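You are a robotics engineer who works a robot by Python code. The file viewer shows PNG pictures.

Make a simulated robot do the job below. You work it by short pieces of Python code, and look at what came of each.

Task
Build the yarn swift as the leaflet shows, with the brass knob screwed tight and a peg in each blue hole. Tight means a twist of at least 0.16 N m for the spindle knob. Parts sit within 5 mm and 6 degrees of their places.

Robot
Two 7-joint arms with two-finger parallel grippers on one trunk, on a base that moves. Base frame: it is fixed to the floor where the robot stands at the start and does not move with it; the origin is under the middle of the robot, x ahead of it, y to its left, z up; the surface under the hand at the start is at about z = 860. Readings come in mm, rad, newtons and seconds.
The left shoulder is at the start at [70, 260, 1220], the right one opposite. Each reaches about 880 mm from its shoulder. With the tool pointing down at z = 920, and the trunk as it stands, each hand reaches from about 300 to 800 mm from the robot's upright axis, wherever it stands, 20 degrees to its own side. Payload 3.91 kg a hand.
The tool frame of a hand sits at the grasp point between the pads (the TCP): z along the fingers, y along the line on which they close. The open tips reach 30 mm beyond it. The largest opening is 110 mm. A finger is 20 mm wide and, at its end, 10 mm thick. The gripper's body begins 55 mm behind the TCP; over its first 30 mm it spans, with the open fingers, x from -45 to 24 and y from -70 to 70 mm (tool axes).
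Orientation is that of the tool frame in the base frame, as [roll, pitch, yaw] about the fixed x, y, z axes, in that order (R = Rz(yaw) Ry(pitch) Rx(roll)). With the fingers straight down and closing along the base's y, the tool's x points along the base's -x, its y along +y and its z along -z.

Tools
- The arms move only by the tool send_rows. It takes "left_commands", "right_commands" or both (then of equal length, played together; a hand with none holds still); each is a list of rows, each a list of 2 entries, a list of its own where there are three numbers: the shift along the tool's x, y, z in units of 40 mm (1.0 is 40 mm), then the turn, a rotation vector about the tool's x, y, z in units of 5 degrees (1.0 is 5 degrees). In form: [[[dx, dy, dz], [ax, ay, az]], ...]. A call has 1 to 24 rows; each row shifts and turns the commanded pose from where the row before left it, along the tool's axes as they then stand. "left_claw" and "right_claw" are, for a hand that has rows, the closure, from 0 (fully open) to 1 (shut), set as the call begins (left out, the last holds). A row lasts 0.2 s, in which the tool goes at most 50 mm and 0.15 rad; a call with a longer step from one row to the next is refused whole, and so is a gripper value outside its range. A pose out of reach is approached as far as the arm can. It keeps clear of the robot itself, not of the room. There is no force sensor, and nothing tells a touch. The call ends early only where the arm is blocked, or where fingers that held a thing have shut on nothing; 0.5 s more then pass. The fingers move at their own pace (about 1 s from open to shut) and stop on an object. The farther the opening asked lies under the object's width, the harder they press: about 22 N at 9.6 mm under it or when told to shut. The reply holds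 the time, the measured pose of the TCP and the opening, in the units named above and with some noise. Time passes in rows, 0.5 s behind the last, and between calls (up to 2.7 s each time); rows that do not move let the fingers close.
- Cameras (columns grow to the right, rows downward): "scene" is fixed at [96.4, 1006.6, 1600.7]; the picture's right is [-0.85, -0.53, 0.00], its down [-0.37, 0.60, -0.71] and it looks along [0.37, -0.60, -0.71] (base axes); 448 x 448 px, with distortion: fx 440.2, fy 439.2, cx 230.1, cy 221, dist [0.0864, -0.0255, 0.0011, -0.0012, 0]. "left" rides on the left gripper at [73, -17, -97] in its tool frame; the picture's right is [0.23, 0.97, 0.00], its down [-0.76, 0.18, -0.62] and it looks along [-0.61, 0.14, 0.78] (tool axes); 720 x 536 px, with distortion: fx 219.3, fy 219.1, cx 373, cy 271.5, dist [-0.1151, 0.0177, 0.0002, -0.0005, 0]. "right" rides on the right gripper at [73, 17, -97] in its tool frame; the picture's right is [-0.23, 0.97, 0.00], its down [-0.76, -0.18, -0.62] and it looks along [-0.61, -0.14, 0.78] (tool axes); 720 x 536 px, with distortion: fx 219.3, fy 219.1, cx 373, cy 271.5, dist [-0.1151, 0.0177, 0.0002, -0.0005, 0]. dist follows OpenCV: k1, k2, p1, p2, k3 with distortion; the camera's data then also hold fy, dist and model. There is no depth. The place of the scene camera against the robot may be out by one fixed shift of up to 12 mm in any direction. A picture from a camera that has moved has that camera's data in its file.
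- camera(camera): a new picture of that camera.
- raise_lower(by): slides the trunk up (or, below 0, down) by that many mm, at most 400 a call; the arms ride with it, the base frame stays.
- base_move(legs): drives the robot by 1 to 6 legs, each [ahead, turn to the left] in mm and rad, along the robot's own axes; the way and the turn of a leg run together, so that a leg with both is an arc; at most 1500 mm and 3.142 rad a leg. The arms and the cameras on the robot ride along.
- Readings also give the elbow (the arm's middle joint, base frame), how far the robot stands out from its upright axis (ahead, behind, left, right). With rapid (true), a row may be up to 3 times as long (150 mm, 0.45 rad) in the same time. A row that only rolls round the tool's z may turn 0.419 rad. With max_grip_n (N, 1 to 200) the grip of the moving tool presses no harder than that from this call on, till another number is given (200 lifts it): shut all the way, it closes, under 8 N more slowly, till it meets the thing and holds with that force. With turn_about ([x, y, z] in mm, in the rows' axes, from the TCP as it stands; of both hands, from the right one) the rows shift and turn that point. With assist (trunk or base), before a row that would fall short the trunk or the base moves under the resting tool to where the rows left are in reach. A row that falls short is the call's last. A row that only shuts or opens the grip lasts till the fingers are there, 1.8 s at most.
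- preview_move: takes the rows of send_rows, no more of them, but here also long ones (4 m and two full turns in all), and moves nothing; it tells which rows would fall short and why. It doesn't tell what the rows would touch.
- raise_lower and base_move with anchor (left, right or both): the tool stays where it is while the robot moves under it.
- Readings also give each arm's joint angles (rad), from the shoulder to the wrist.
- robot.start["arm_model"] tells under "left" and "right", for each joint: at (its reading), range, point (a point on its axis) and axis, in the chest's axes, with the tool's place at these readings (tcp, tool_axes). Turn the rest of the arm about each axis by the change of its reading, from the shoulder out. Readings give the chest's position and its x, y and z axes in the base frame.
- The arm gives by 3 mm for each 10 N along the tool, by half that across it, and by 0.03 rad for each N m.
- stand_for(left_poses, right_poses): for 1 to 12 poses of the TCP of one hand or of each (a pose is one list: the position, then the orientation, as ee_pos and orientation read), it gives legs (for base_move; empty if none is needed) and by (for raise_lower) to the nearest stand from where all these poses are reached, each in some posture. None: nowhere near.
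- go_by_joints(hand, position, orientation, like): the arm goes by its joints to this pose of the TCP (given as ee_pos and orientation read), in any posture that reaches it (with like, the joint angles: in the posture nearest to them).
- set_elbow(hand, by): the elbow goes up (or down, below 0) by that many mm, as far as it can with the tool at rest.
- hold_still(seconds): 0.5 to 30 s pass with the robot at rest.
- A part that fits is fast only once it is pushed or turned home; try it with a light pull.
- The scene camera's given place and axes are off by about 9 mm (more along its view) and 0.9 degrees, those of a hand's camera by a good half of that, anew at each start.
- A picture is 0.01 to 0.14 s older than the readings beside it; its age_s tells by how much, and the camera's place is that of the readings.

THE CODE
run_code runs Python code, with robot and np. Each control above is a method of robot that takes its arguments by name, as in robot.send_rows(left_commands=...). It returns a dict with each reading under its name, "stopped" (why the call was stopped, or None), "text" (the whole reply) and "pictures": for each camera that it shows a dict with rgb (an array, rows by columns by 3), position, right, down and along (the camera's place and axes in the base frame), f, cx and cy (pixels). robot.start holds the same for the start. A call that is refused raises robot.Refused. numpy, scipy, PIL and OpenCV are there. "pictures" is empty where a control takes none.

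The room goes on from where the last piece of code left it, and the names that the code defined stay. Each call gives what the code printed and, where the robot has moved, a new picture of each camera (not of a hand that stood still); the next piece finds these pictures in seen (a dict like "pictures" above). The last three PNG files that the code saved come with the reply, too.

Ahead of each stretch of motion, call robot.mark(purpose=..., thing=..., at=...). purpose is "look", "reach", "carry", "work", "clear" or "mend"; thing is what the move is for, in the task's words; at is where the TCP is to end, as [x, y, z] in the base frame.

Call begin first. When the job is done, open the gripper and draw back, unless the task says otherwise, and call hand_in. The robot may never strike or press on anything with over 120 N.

Request:
begin()

```text
The code runs in /workdir/runs/start0.
time_s: 0.0
left_ee_pos: [537.7, 376.2, 1230.8]
left_orientation: [-3.141, 0.001, -3.14]
left_opening: 109.8
left_joint angles: [2.48, 0.525, -2.395, 1.422, -1.459, 0.777, 2.182]
left_elbow: [294.2, 430.3, 1472.2]
right_ee_pos: [314.2, -43.3, 1228.2]
right_orientation: [-3.14, 0.0, 3.141]
right_opening: 110.1
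right_joint angles: [2.272, 0.155, -1.293, 2.129, -1.459, 0.778, -2.59]
right_elbow: [353.8, -288.8, 1468.9]
trunk travel left (down, up): [-730.0, 210.0]
robot x, y, heading: [-1.7, -3.0, 0.0]
stands out: [592.0, 284.0, 516.0, 364.0]
chest position: [0.5, -0.3, 1220.1]
chest axes: [[1.0, 0.0, -0.0002], [0.0, 1.0, -0.0001], [0.0002, 0.0001, 1.0]]
at 0 s; pictures: scene, right, left
```

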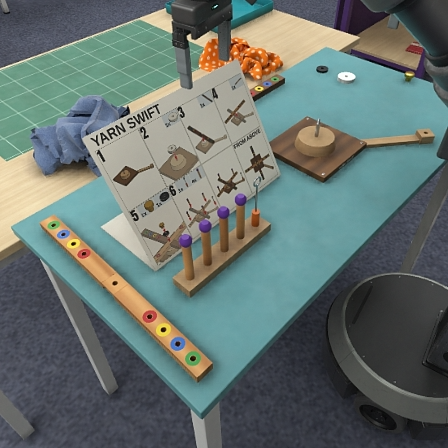

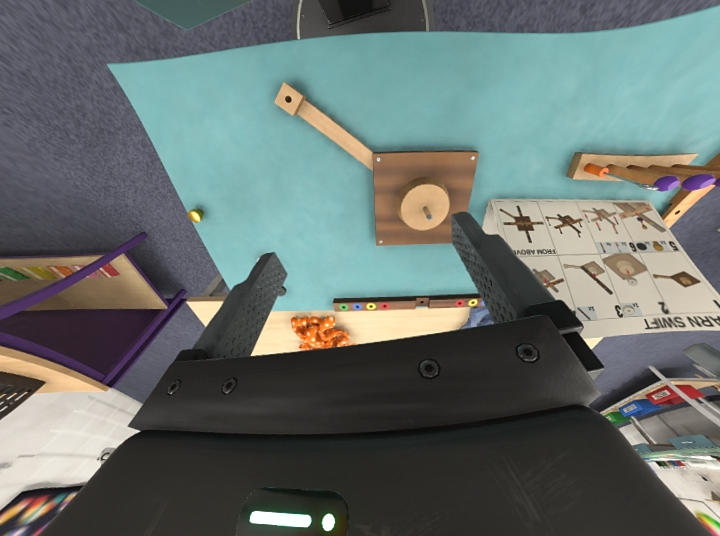

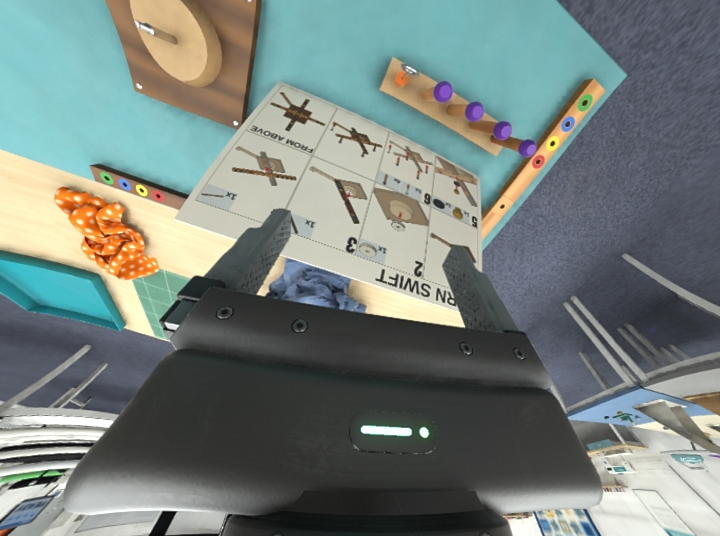

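```python
import cv2, numpy as np
from PIL import Image
print(robot.start.keys())
for k,v in robot.start['pictures'].items():
    print(k,{a:(b if a!='rgb' else b.shape) for a,b in v.items()})
print(robot.start['arm_model'])
P0=robot.start['pictures']
def crop(p,x0,y0,x1,y1,s,name,rot=False):
    im=p['rgb'] if isinstance(p,dict) else p
    c=cv2.resize(im[y0:y1,x0:x1],None,fx=s,fy=s,interpolation=cv2.INTER_CUBIC)
    if rot: c=c[::-1,::-1]
    Image.fromarray(np.ascontiguousarray(c)).save(name)
crop(P0['scene'],70,50,300,290,5,'a.png')
crop(P0['left'],165,70,495,310,4,'b.png',True)
crop(P0['right'],470,180,720,345,5,'c.png',True)
```

```text
dict_keys(['stopped', 'text', 'time_s', 'left_ee_pos', 'left_orientation', 'left_opening', 'left_joint angles', 'left_elbow', 'right_ee_pos', 'right_orientation', 'right_opening', 'right_joint angles', 'right_elbow', 'trunk travel left (down, up)', 'robot x, y, heading', 'stands out', 'chest position', 'chest axes', 'pictures', 'arm_model'])
scene {'position': array([  96.4, 1006.6, 1600.7]), 'right': array([-0.8483, -0.5295,  0.    ]), 'down': array([-0.374 ,  0.5992, -0.7079]), 'along': array([ 0.3748, -0.6005, -0.7063]), 'f': 440.2, 'cx': 230.1, 'cy': 221.0, 'fy': 439.2, 'dist': array([ 0.0864, -0.0255,  0.0011, -0.0012,  0.    ]), 'model': 'radial', 'age_s': 0.077, 'rgb': (448, 448, 3)}
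right {'position': array([ 241. ,  -26. , 1327.4]), 'right': array([ 2.266e-01,  9.740e-01, -8.000e-04]), 'down': array([ 0.7618, -0.1767,  0.6232]), 'along': array([ 0.6069, -0.1418, -0.782 ]), 'f': 219.3, 'cx': 373.0, 'cy': 271.5, 'fy': 219.1, 'dist': array([-0.1151,  0.0177,  0.0002, -0.0005,  0.    ]), 'model': 'radial', 'age_s': 0.035, 'rgb': (536, 720, 3)}
left {'position': array([ 467.1,  360.3, 1327.3]), 'right': array([-2.270e-01,  9.738e-01,  5.000e-04]), 'down': array([0.7622, 0.1773, 0.6227]), 'along': array([ 0.6063,  0.1418, -0.7824]), 'f': 219.3, 'cx': 373.0, 'cy': 271.5, 'fy': 219.1, 'dist': array([-0.1151,  0.0177,  0.0002, -0.0005,  0.    ]), 'model': 'radial', 'age_s': 0.045, 'rgb': (536, 720, 3)}
{'left': {'at': [2.47941, 0.52604, -2.39407, 1.42209, -1.45997, 0.77737, 2.18219], 'range': [[-1.15192, 2.96706], [-0.40143, 2.56563], [-2.56563, 2.56563], [0.03491, 2.51327], [-1.46608, 1.46608], [-2.00713, 2.00713], [-3.00197, 3.00197]], 'point': [[69.8, 187.6, 0.1], [69.8, 260.0, 0.1], [130.2, 317.0, 77.6], [295.4, 431.7, 252.6], [507.3, 332.2, 256.1], [538.5, 376.7, 200.9], [538.6, 376.7, 145.9]], 'axis': [[0.0, -1.0, -0.0001], [-0.7887, -0.0001, 0.6148], [-0.5317, -0.502, -0.6822], [0.3098, 0.6344, -0.7082], [-0.409, -0.5836, -0.7016], [-0.8188, 0.574, -0.0002], [-0.0002, -0.0001, 1.0]], 'slides': [False, False, False, False, False, False, False], 'tcp': [538.6, 376.7, 10.9], 'tool_axes': [[-1.0, 0.0, -0.0002], [0.0, 1.0, 0.0001], [0.0002, 0.0001, -1.0]]}, 'right': {'at': [2.27172, 0.15464, -1.29259, 2.1293, -1.45997, 0.77842, -2.59042], 'range': [[-1.15192, 2.96706], [-0.40143, 2.56563], [-2.56563, 2.56563], [0.03491, 2.51327], [-1.46608, 1.46608], [-2.00713, 2.00713], [-3.00197, 3.00197]], 'point': [[69.8, -187.9, 0.1], [69.8, -260.3, 0.1], [155.5, -277.8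, 72.4], [353.5, -289.2, 250.7], [266.9, -71.7, 254.2], [313.3, -43.2, 199.0], [313.3, -43.1, 144.0]], 'axis': [[0.0, -1.0, -0.0001], [0.645, 0.0001, -0.7642], [0.755, -0.1541, 0.6373], [-0.6526, -0.2715, 0.7074], [0.6064, 0.3728, 0.7024], [-0.5238, 0.8518, 0.0001], [0.0002, 0.0003, -1.0]], 'slides': [False, False, False, False, False, False, False], 'tcp': [313.3, -43.1, 9.0], 'tool_axes': [[-1.0, -0.0001, -0.0002], [-0.0001, 1.0, 0.0003], [0.0002, 0.0003, -1.0]]}}
at 0 s; pictures: a.png, b.png, c.png
```

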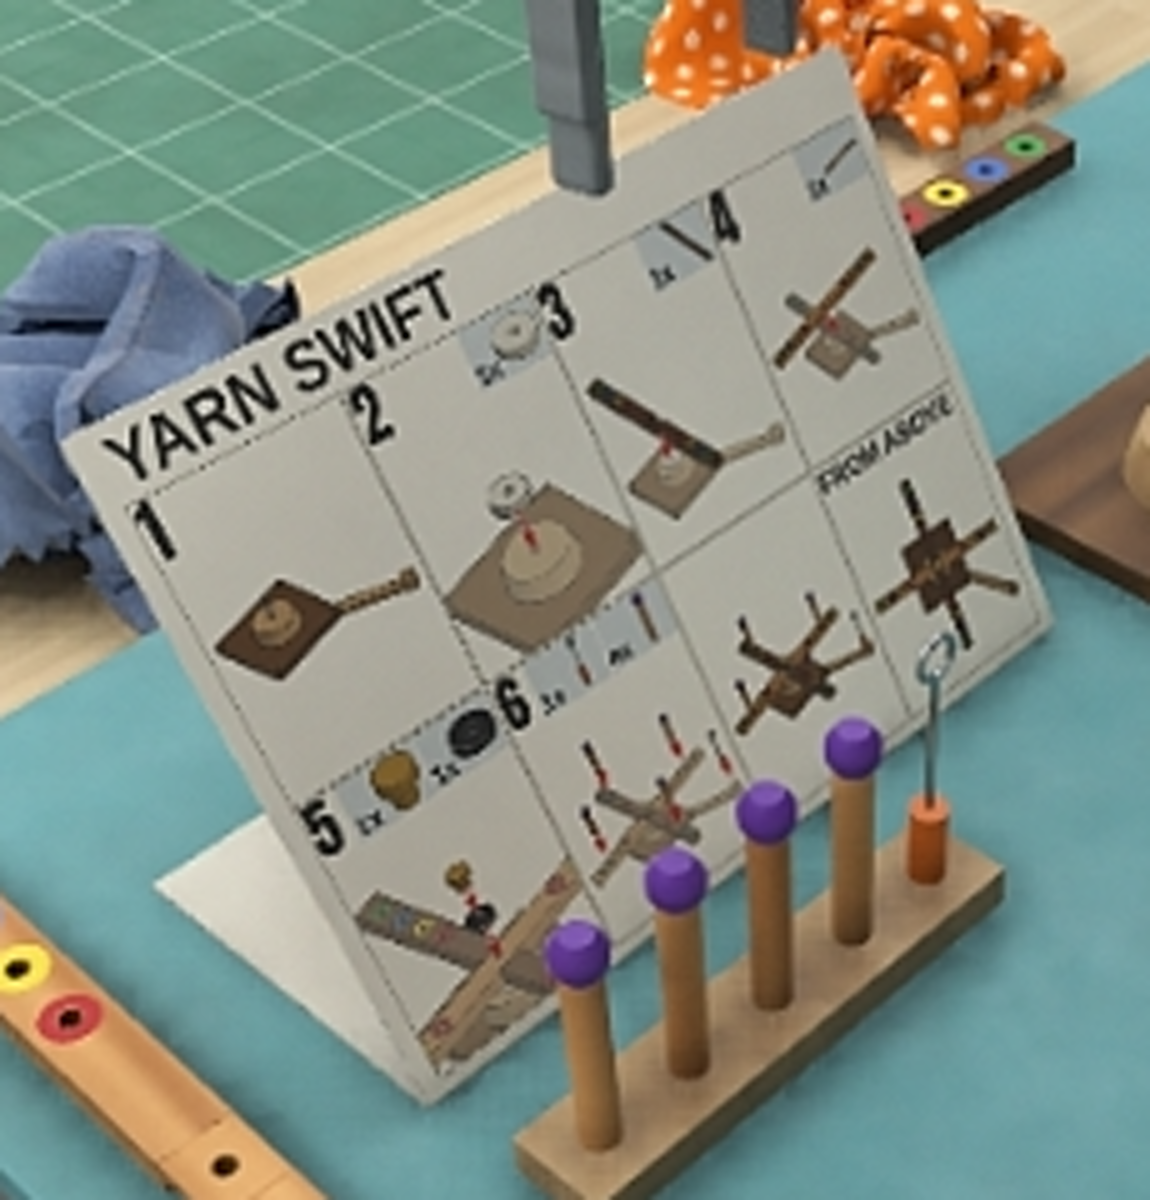

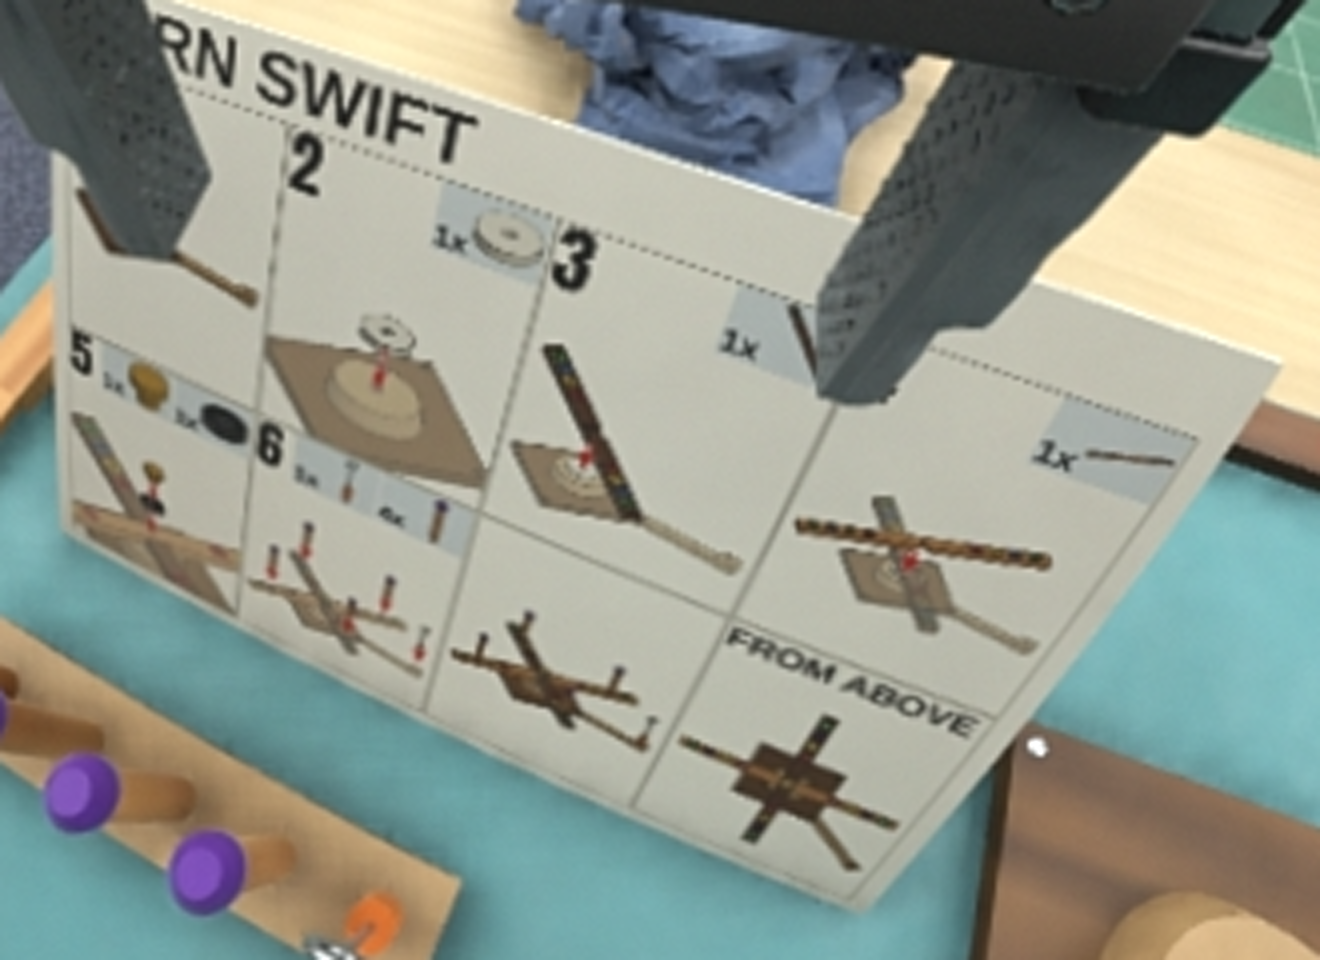

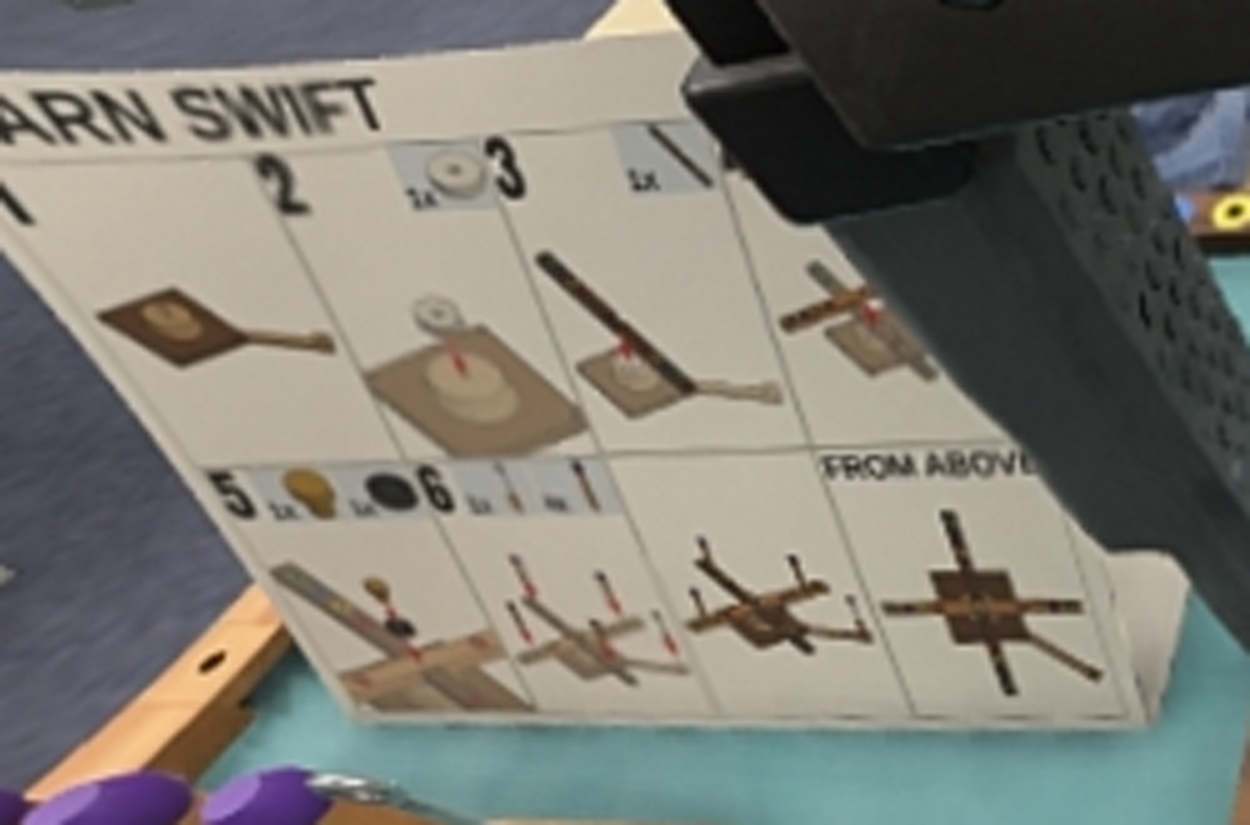

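```python
from scipy.spatial.transform import Rotation as Rot
def Kof(p): return np.array([[p['f'],0,p['cx']],[0,p['fy'],p['cy']],[0,0,1.]])
def Rc(p): return np.array([p['right'],p['down'],p['along']],float)  # world->cam
def proj(p,X):
    X=np.atleast_2d(np.asarray(X,float)); c=(X-p['position'])@Rc(p).T
    x=c[:,0]/c[:,2]; y=c[:,1]/c[:,2]; k1,k2,p1,p2,k3=p['dist']; r2=x*x+y*y
    d=1+k1*r2+k2*r2*r2+k3*r2**3
    xd=x*d+2*p1*x*y+p2*(r2+2*x*x); yd=y*d+p1*(r2+2*y*y)+2*p2*x*y
    uv=np.stack([p['f']*xd+p['cx'],p['fy']*yd+p['cy']],1); uv[c[:,2]<=1]=-1e4
    return uv
def raycam(p,uv):
    xd=(uv[0]-p['cx'])/p['f']; yd=(uv[1]-p['cy'])/p['fy']; k1,k2,p1,p2,k3=p['dist']
    from scipy.optimize import fsolve
    def F(v):
        x,y=v; r2=x*x+y*y; d=1+k1*r2+k2*r2*r2
        return [x*d+2*p1*x*y+p2*(r2+2*x*x)-xd, y*d+p1*(r2+2*y*y)+2*p2*x*y-yd]
    x,y=fsolve(F,[xd,yd]); v=np.array([x,y,1]); return v/np.linalg.norm(v)
def ray(p,uv): return Rc(p).T@raycam(p,uv)
def onz(p,uv,z):
    d=ray(p,uv); o=np.array(p['position'],float); return o+d*(z-o[2])/d[2]
def tri(obs):
    A=np.zeros((3,3));b=np.zeros(3)
    for p,uv in obs:
        d=ray(p,uv);M=np.eye(3)-np.outer(d,d);A+=M;b+=M@p['position']
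    X=np.linalg.solve(A,b)
    return X,[np.round(proj(p,X)[0]-uv,1) for p,uv in obs]
def topdown(p,z,x0,x1,y0,y1,s,name=None,grid=50):
    # image up = +x, image left = +y
    H=int((x1-x0)*s);W=int((y1-y0)*s)
    xs=x1-(np.arange(H))/s; ys=y1-(np.arange(W))/s
    X,Y=np.meshgrid(xs,ys,indexing='ij')
    uv=proj(p,np.stack([X.ravel(),Y.ravel(),np.full(X.size,z)],1)).astype(np.float32)
    im=cv2.remap(p['rgb'],uv[:,0].reshape(H,W),uv[:,1].reshape(H,W),cv2.INTER_CUBIC)
    im=np.ascontiguousarray(im)
    if grid:
        ov=im.copy()
        for x in np.arange(np.ceil(x0/grid)*grid,x1,grid):
            r=int(round((x1-x)*s));cv2.line(ov,(0,r),(W,r),(255,255,255),1);
        for y in np.arange(np.ceil(y0/grid)*grid,y1,grid):
            c=int(round((y1-y)*s));cv2.line(ov,(c,0),(c,H),(255,255,255),1)
        im=cv2.addWeighted(ov,.3,im,.7,0)
        for x in np.arange(np.ceil(x0/grid)*grid,x1,grid):
            cv2.putText(im,'%d'%x,(2,int((x1-x)*s)-2),0,.4,(255,255,0),1)
        for y in np.arange(np.ceil(y0/grid)*grid,y1,grid):
            cv2.putText(im,'%d'%y,(int((y1-y)*s)+2,12),0,.4,(255,255,0),1)
    if name: Image.fromarray(im).save(name)
    return im
def shot(cam,n=4):
    ps=[robot.camera(camera=cam) for i in range(n)]
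    p=dict(ps[-1]['pictures'][cam])
    p['rgb']=np.mean([q['pictures'][cam]['rgb'].astype(float) for q in ps],0).round().astype(np.uint8)
    for k in ['position','right','down','along']:
        p[k]=np.mean([q['pictures'][cam][k] for q in ps],0)
    p['_all']=ps
    return p
r=robot.camera(camera='right'); print(r.keys()); print(r['text'])
r=robot.camera(camera='right'); print(r['text'],{a:b for a,b in r['pictures']['right'].items() if a!='rgb'})
topdown(P0['scene'],860,200,900,-600,850,0.9,'a.png')
topdown(P0['right'],860,200,900,-600,850,0.9,'b.png')
topdown(P0['left'],860,200,900,-600,850,0.9,'c.png')
```

```text
dict_keys(['stopped', 'text', 'taken', 'pictures'])
taken
taken {'position': array([ 241. ,  -26. , 1327.4]), 'right': array([ 2.266e-01,  9.740e-01, -8.000e-04]), 'down': array([ 0.7618, -0.1767,  0.6232]), 'along': array([ 0.6069, -0.1418, -0.782 ]), 'f': 219.3, 'cx': 373.0, 'cy': 271.5, 'fy': 219.1, 'dist': array([-0.1151,  0.0177,  0.0002, -0.0005,  0.    ]), 'model': 'radial', 'age_s': 0.035}
at 0 s; pictures: a.png, b.png, c.png
```

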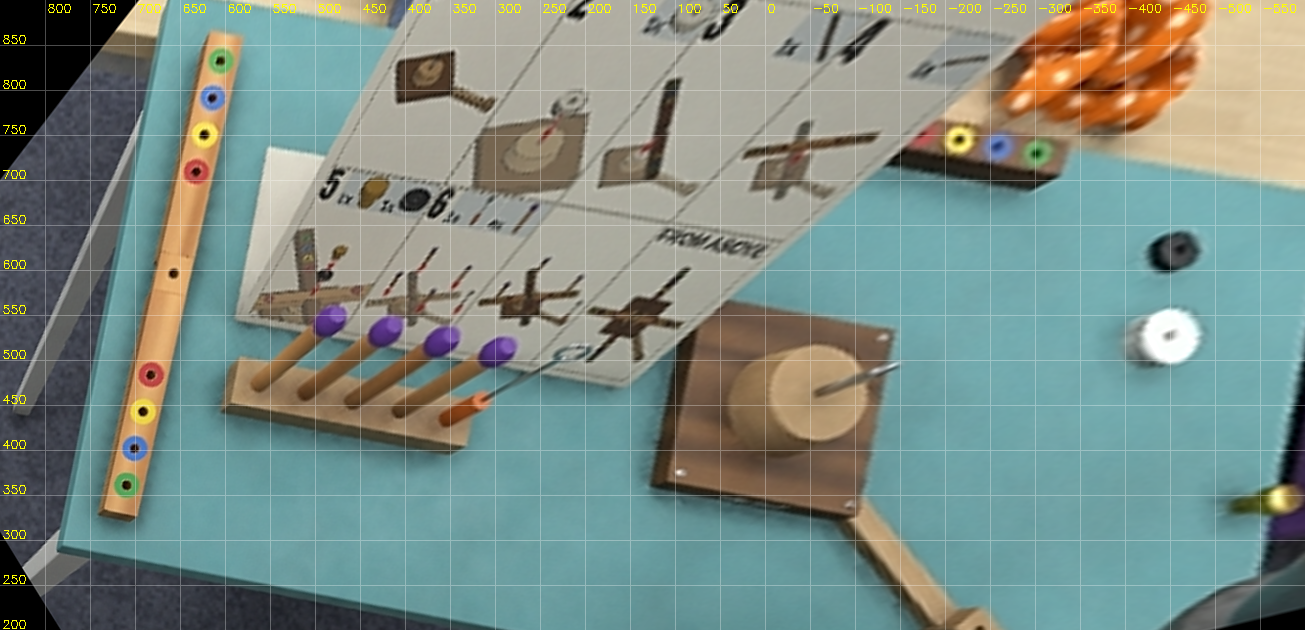

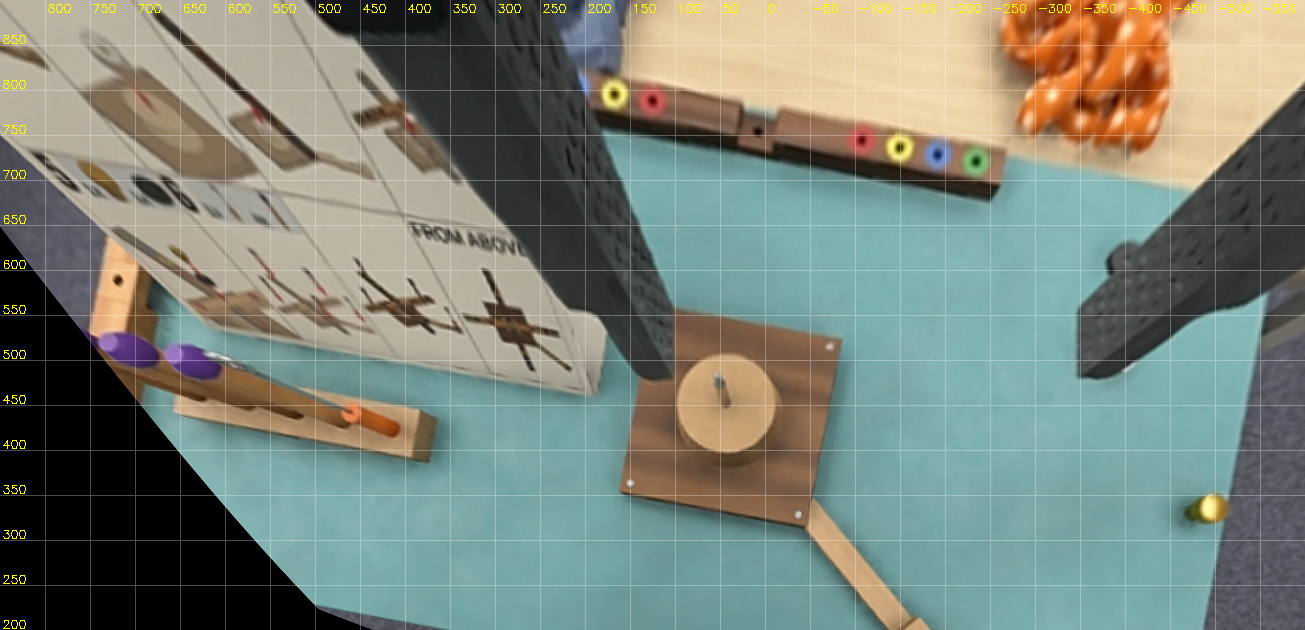

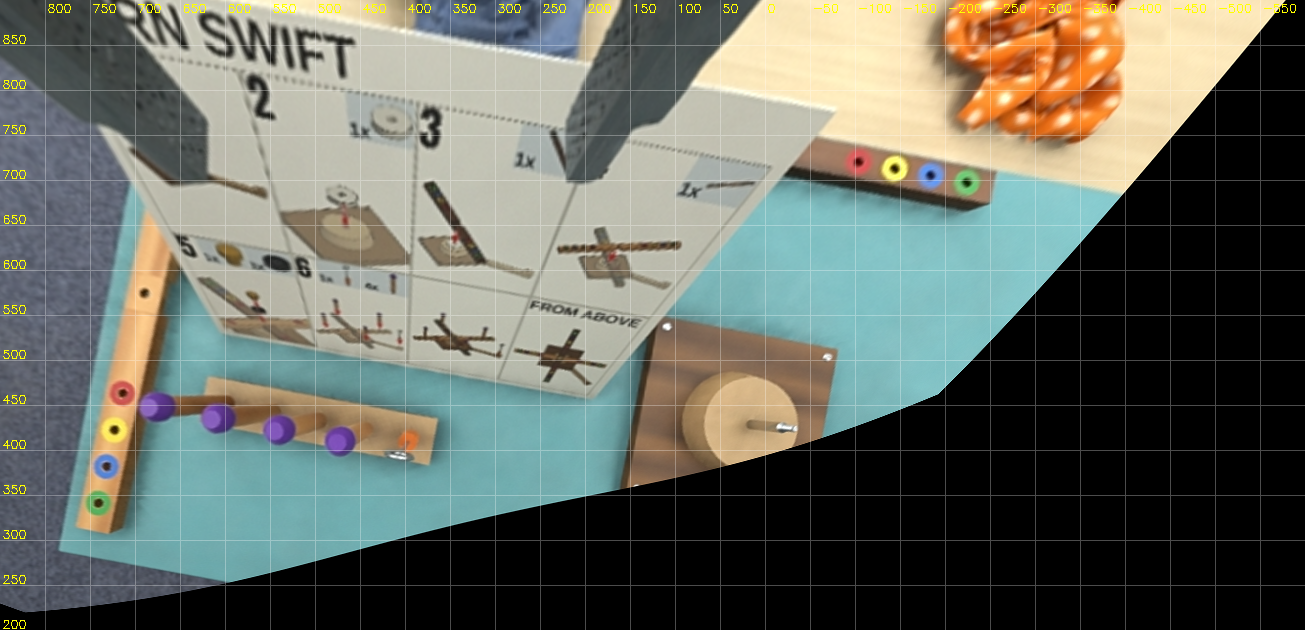

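```python
r1=robot.camera(camera='right')['pictures']['right']['rgb'];r2=robot.camera(camera='right')['pictures']['right']['rgb']
print(np.abs(r1.astype(int)-r2).mean())
S0=shot('scene',8);R0=shot('right',8);L0=shot('left',8)
def zoom(p,x0,y0,x1,y1,s,name=None,step=10,pts=None):
    im=p['rgb'] if isinstance(p,dict) else p
    M=np.array([[s,0,-x0*s],[0,s,-y0*s]],float)
    c=cv2.warpAffine(im,M,(int((x1-x0)*s),int((y1-y0)*s)),flags=cv2.INTER_CUBIC)
    for x in range(int(np.ceil(x0/step)*step),x1,step):
        u=int((x-x0)*s);cv2.line(c,(u,0),(u,6),(255,255,0),1);cv2.putText(c,str(x),(u-10,18),0,.35,(255,255,0),1)
        for y in range(int(np.ceil(y0/step)*step),y1,step):
            cv2.circle(c,(u,int((y-y0)*s)),1,(255,0,255),-1)
    for y in range(int(np.ceil(y0/step)*step),y1,step):
        v=int((y-y0)*s);cv2.line(c,(0,v),(6,v),(255,255,0),1);cv2.putText(c,str(y),(8,v+4),0,.35,(255,255,0),1)
    if pts is not None:
        for u,v in pts:
            if abs(u)<5000 and abs(v)<5000: cv2.drawMarker(c,(int(round((u-x0)*s)),int(round((v-y0)*s))),(255,0,0),cv2.MARKER_CROSS,7,1)
    if name: Image.fromarray(c).save(name)
    return c
zoom(S0,260,50,448,190,7,'a.png')
zoom(R0,260,70,500,260,5,'b.png')
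zoom(L0,80,0,290,220,5,'c.png')
```

```text
8.874440298507462
at 0 s; pictures: a.png, b.png, c.png
```

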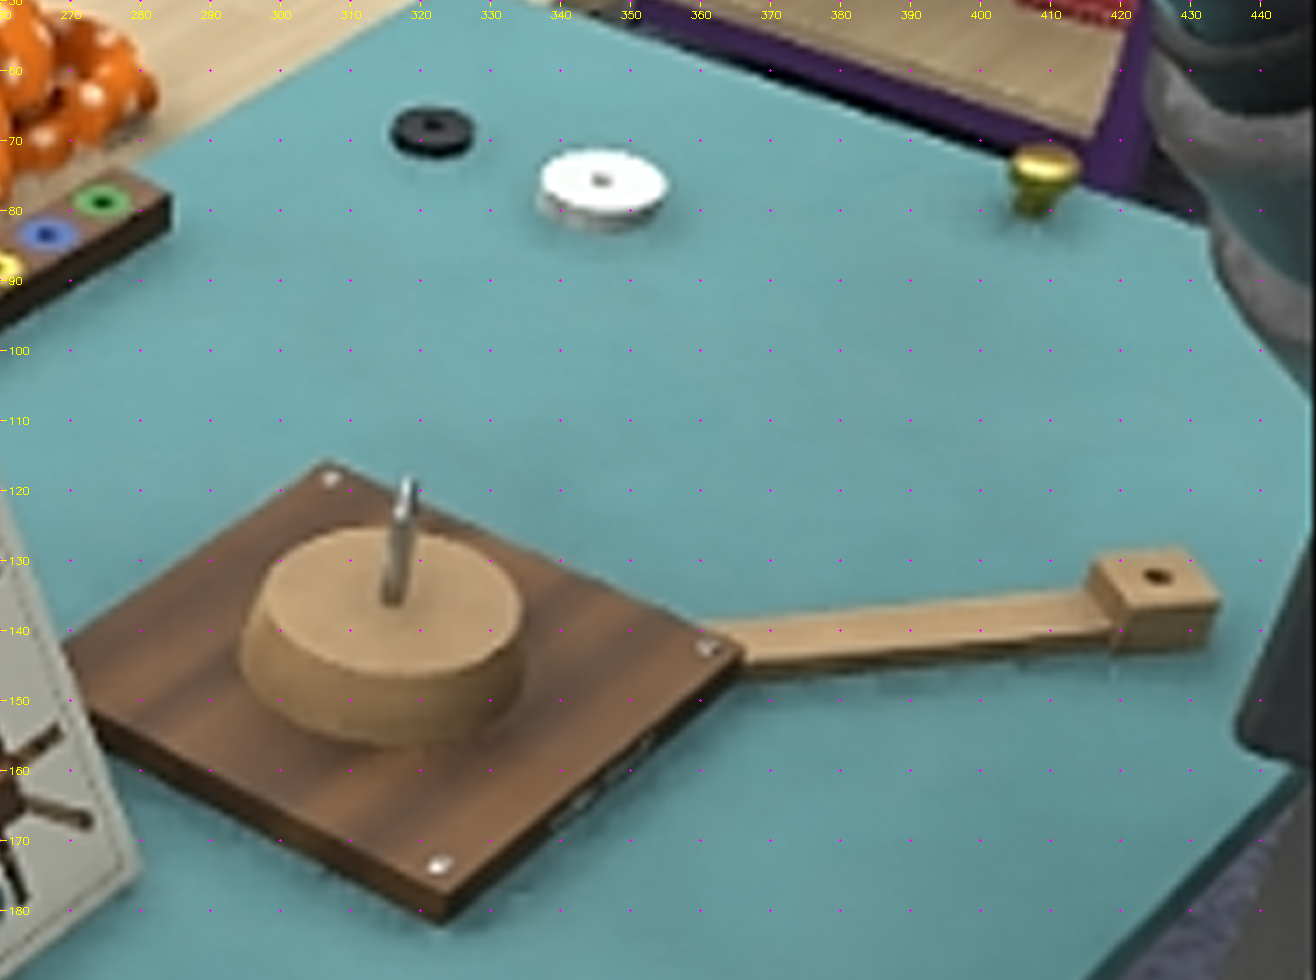

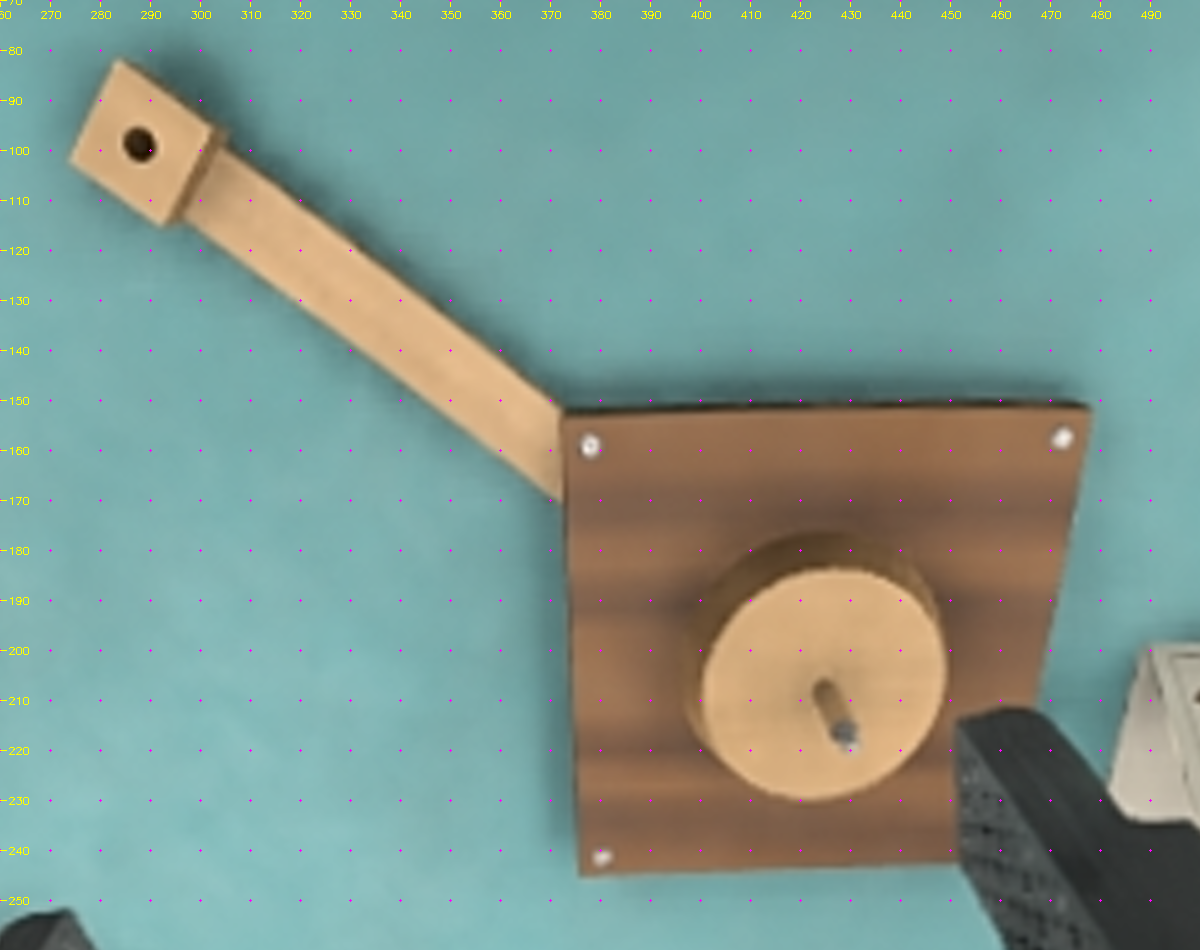

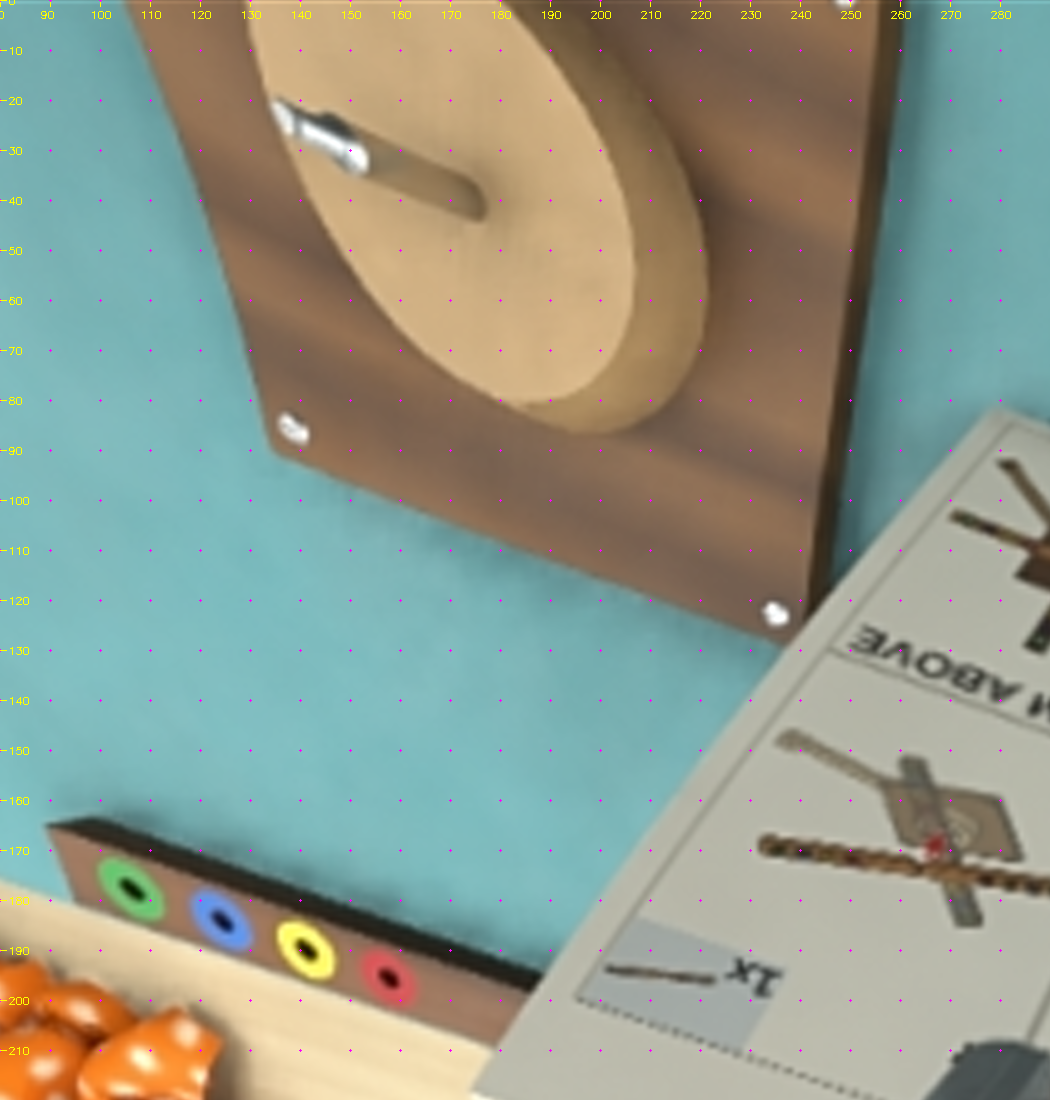

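```python
zoom(S0,0,165,290,425,4.5,'a.png')
zoom(R0,170,190,490,330,4.2,'b.png')
zoom(L0,370,40,640,260,5,'c.png')
```

```text
at 0 s; pictures: a.png, b.png, c.png
```

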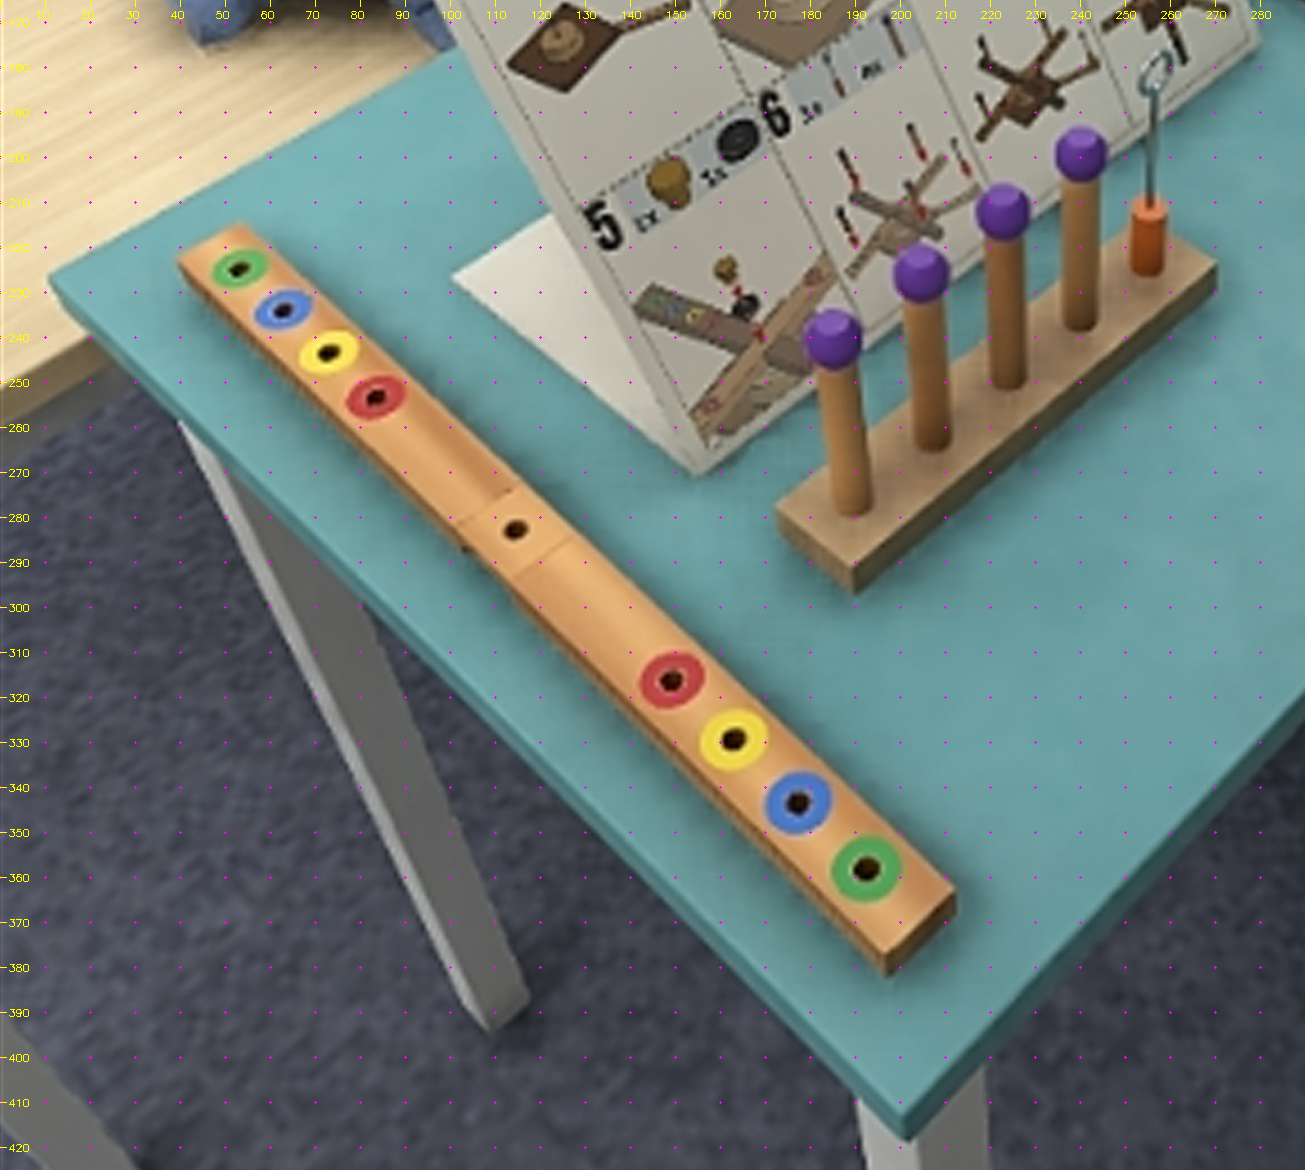

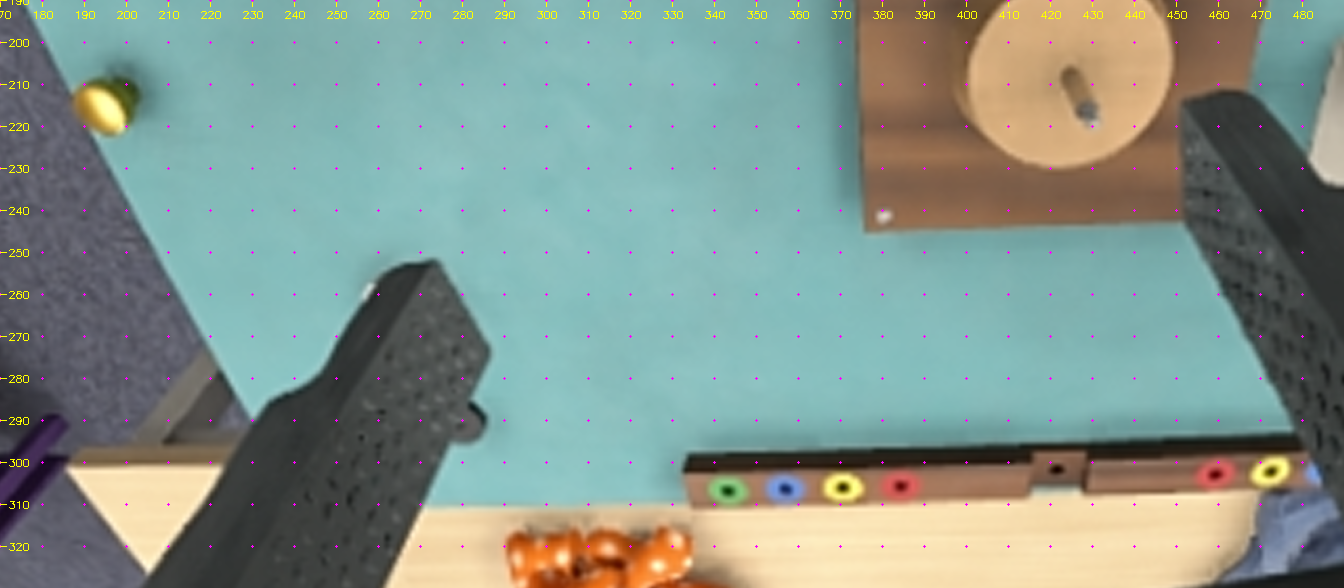

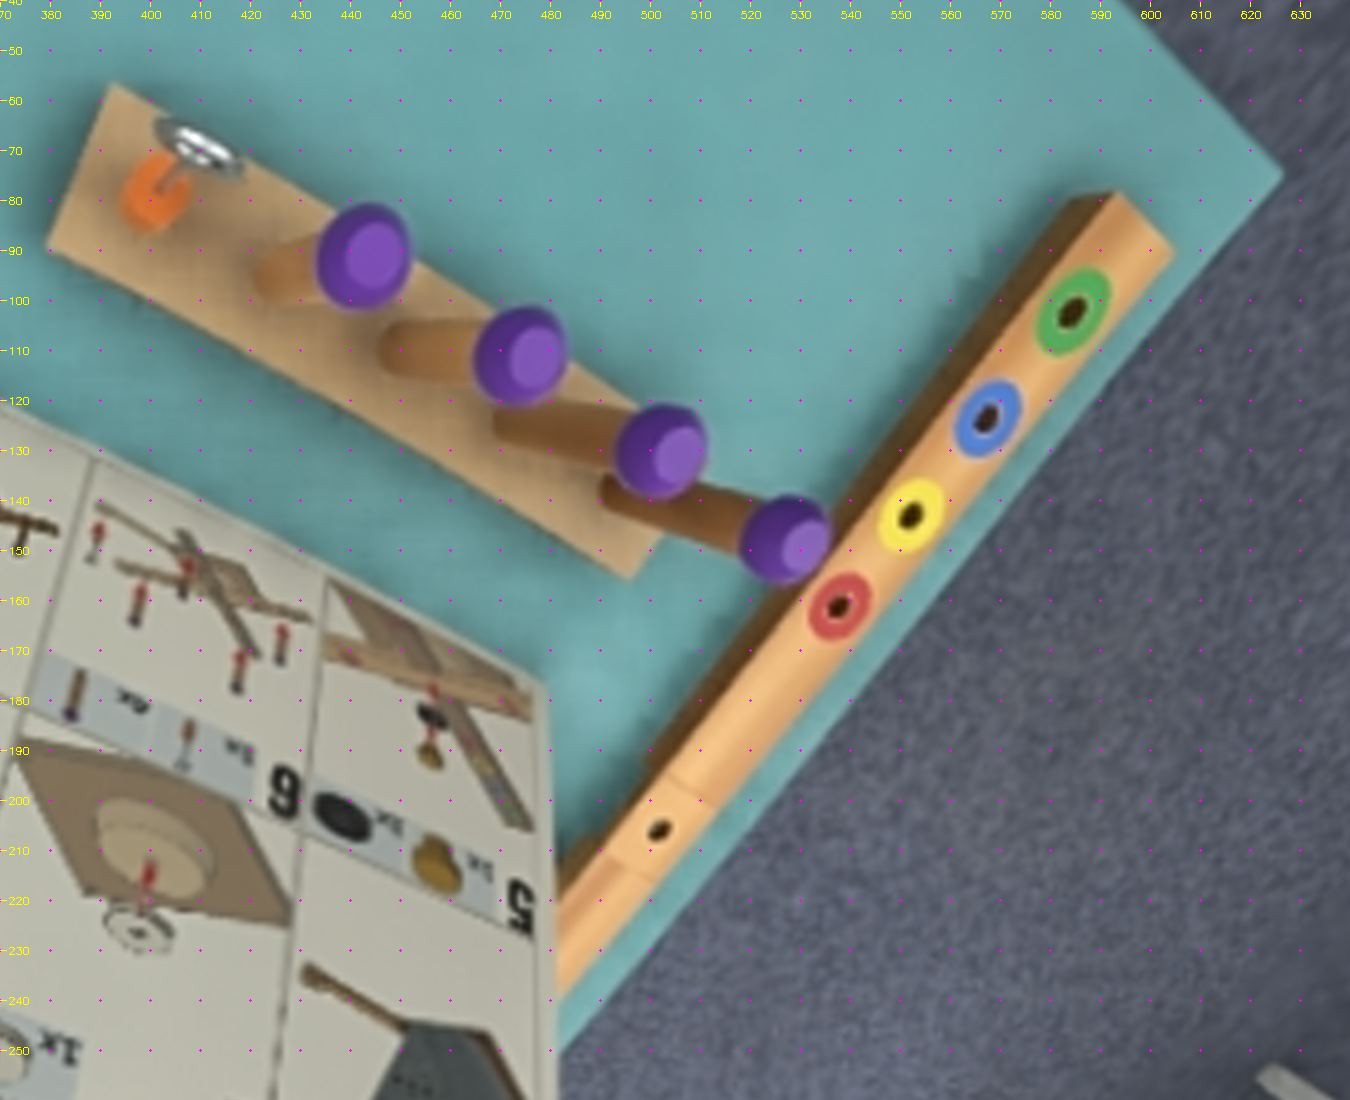

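```python
zoom(S0,70,50,300,290,5,'a.png')
zoom(R0,470,130,720,345,5,'b.png')
zoom(L0,165,70,540,350,3.5,'c.png')
```

```text
at 0 s; pictures: a.png, b.png, c.png
```

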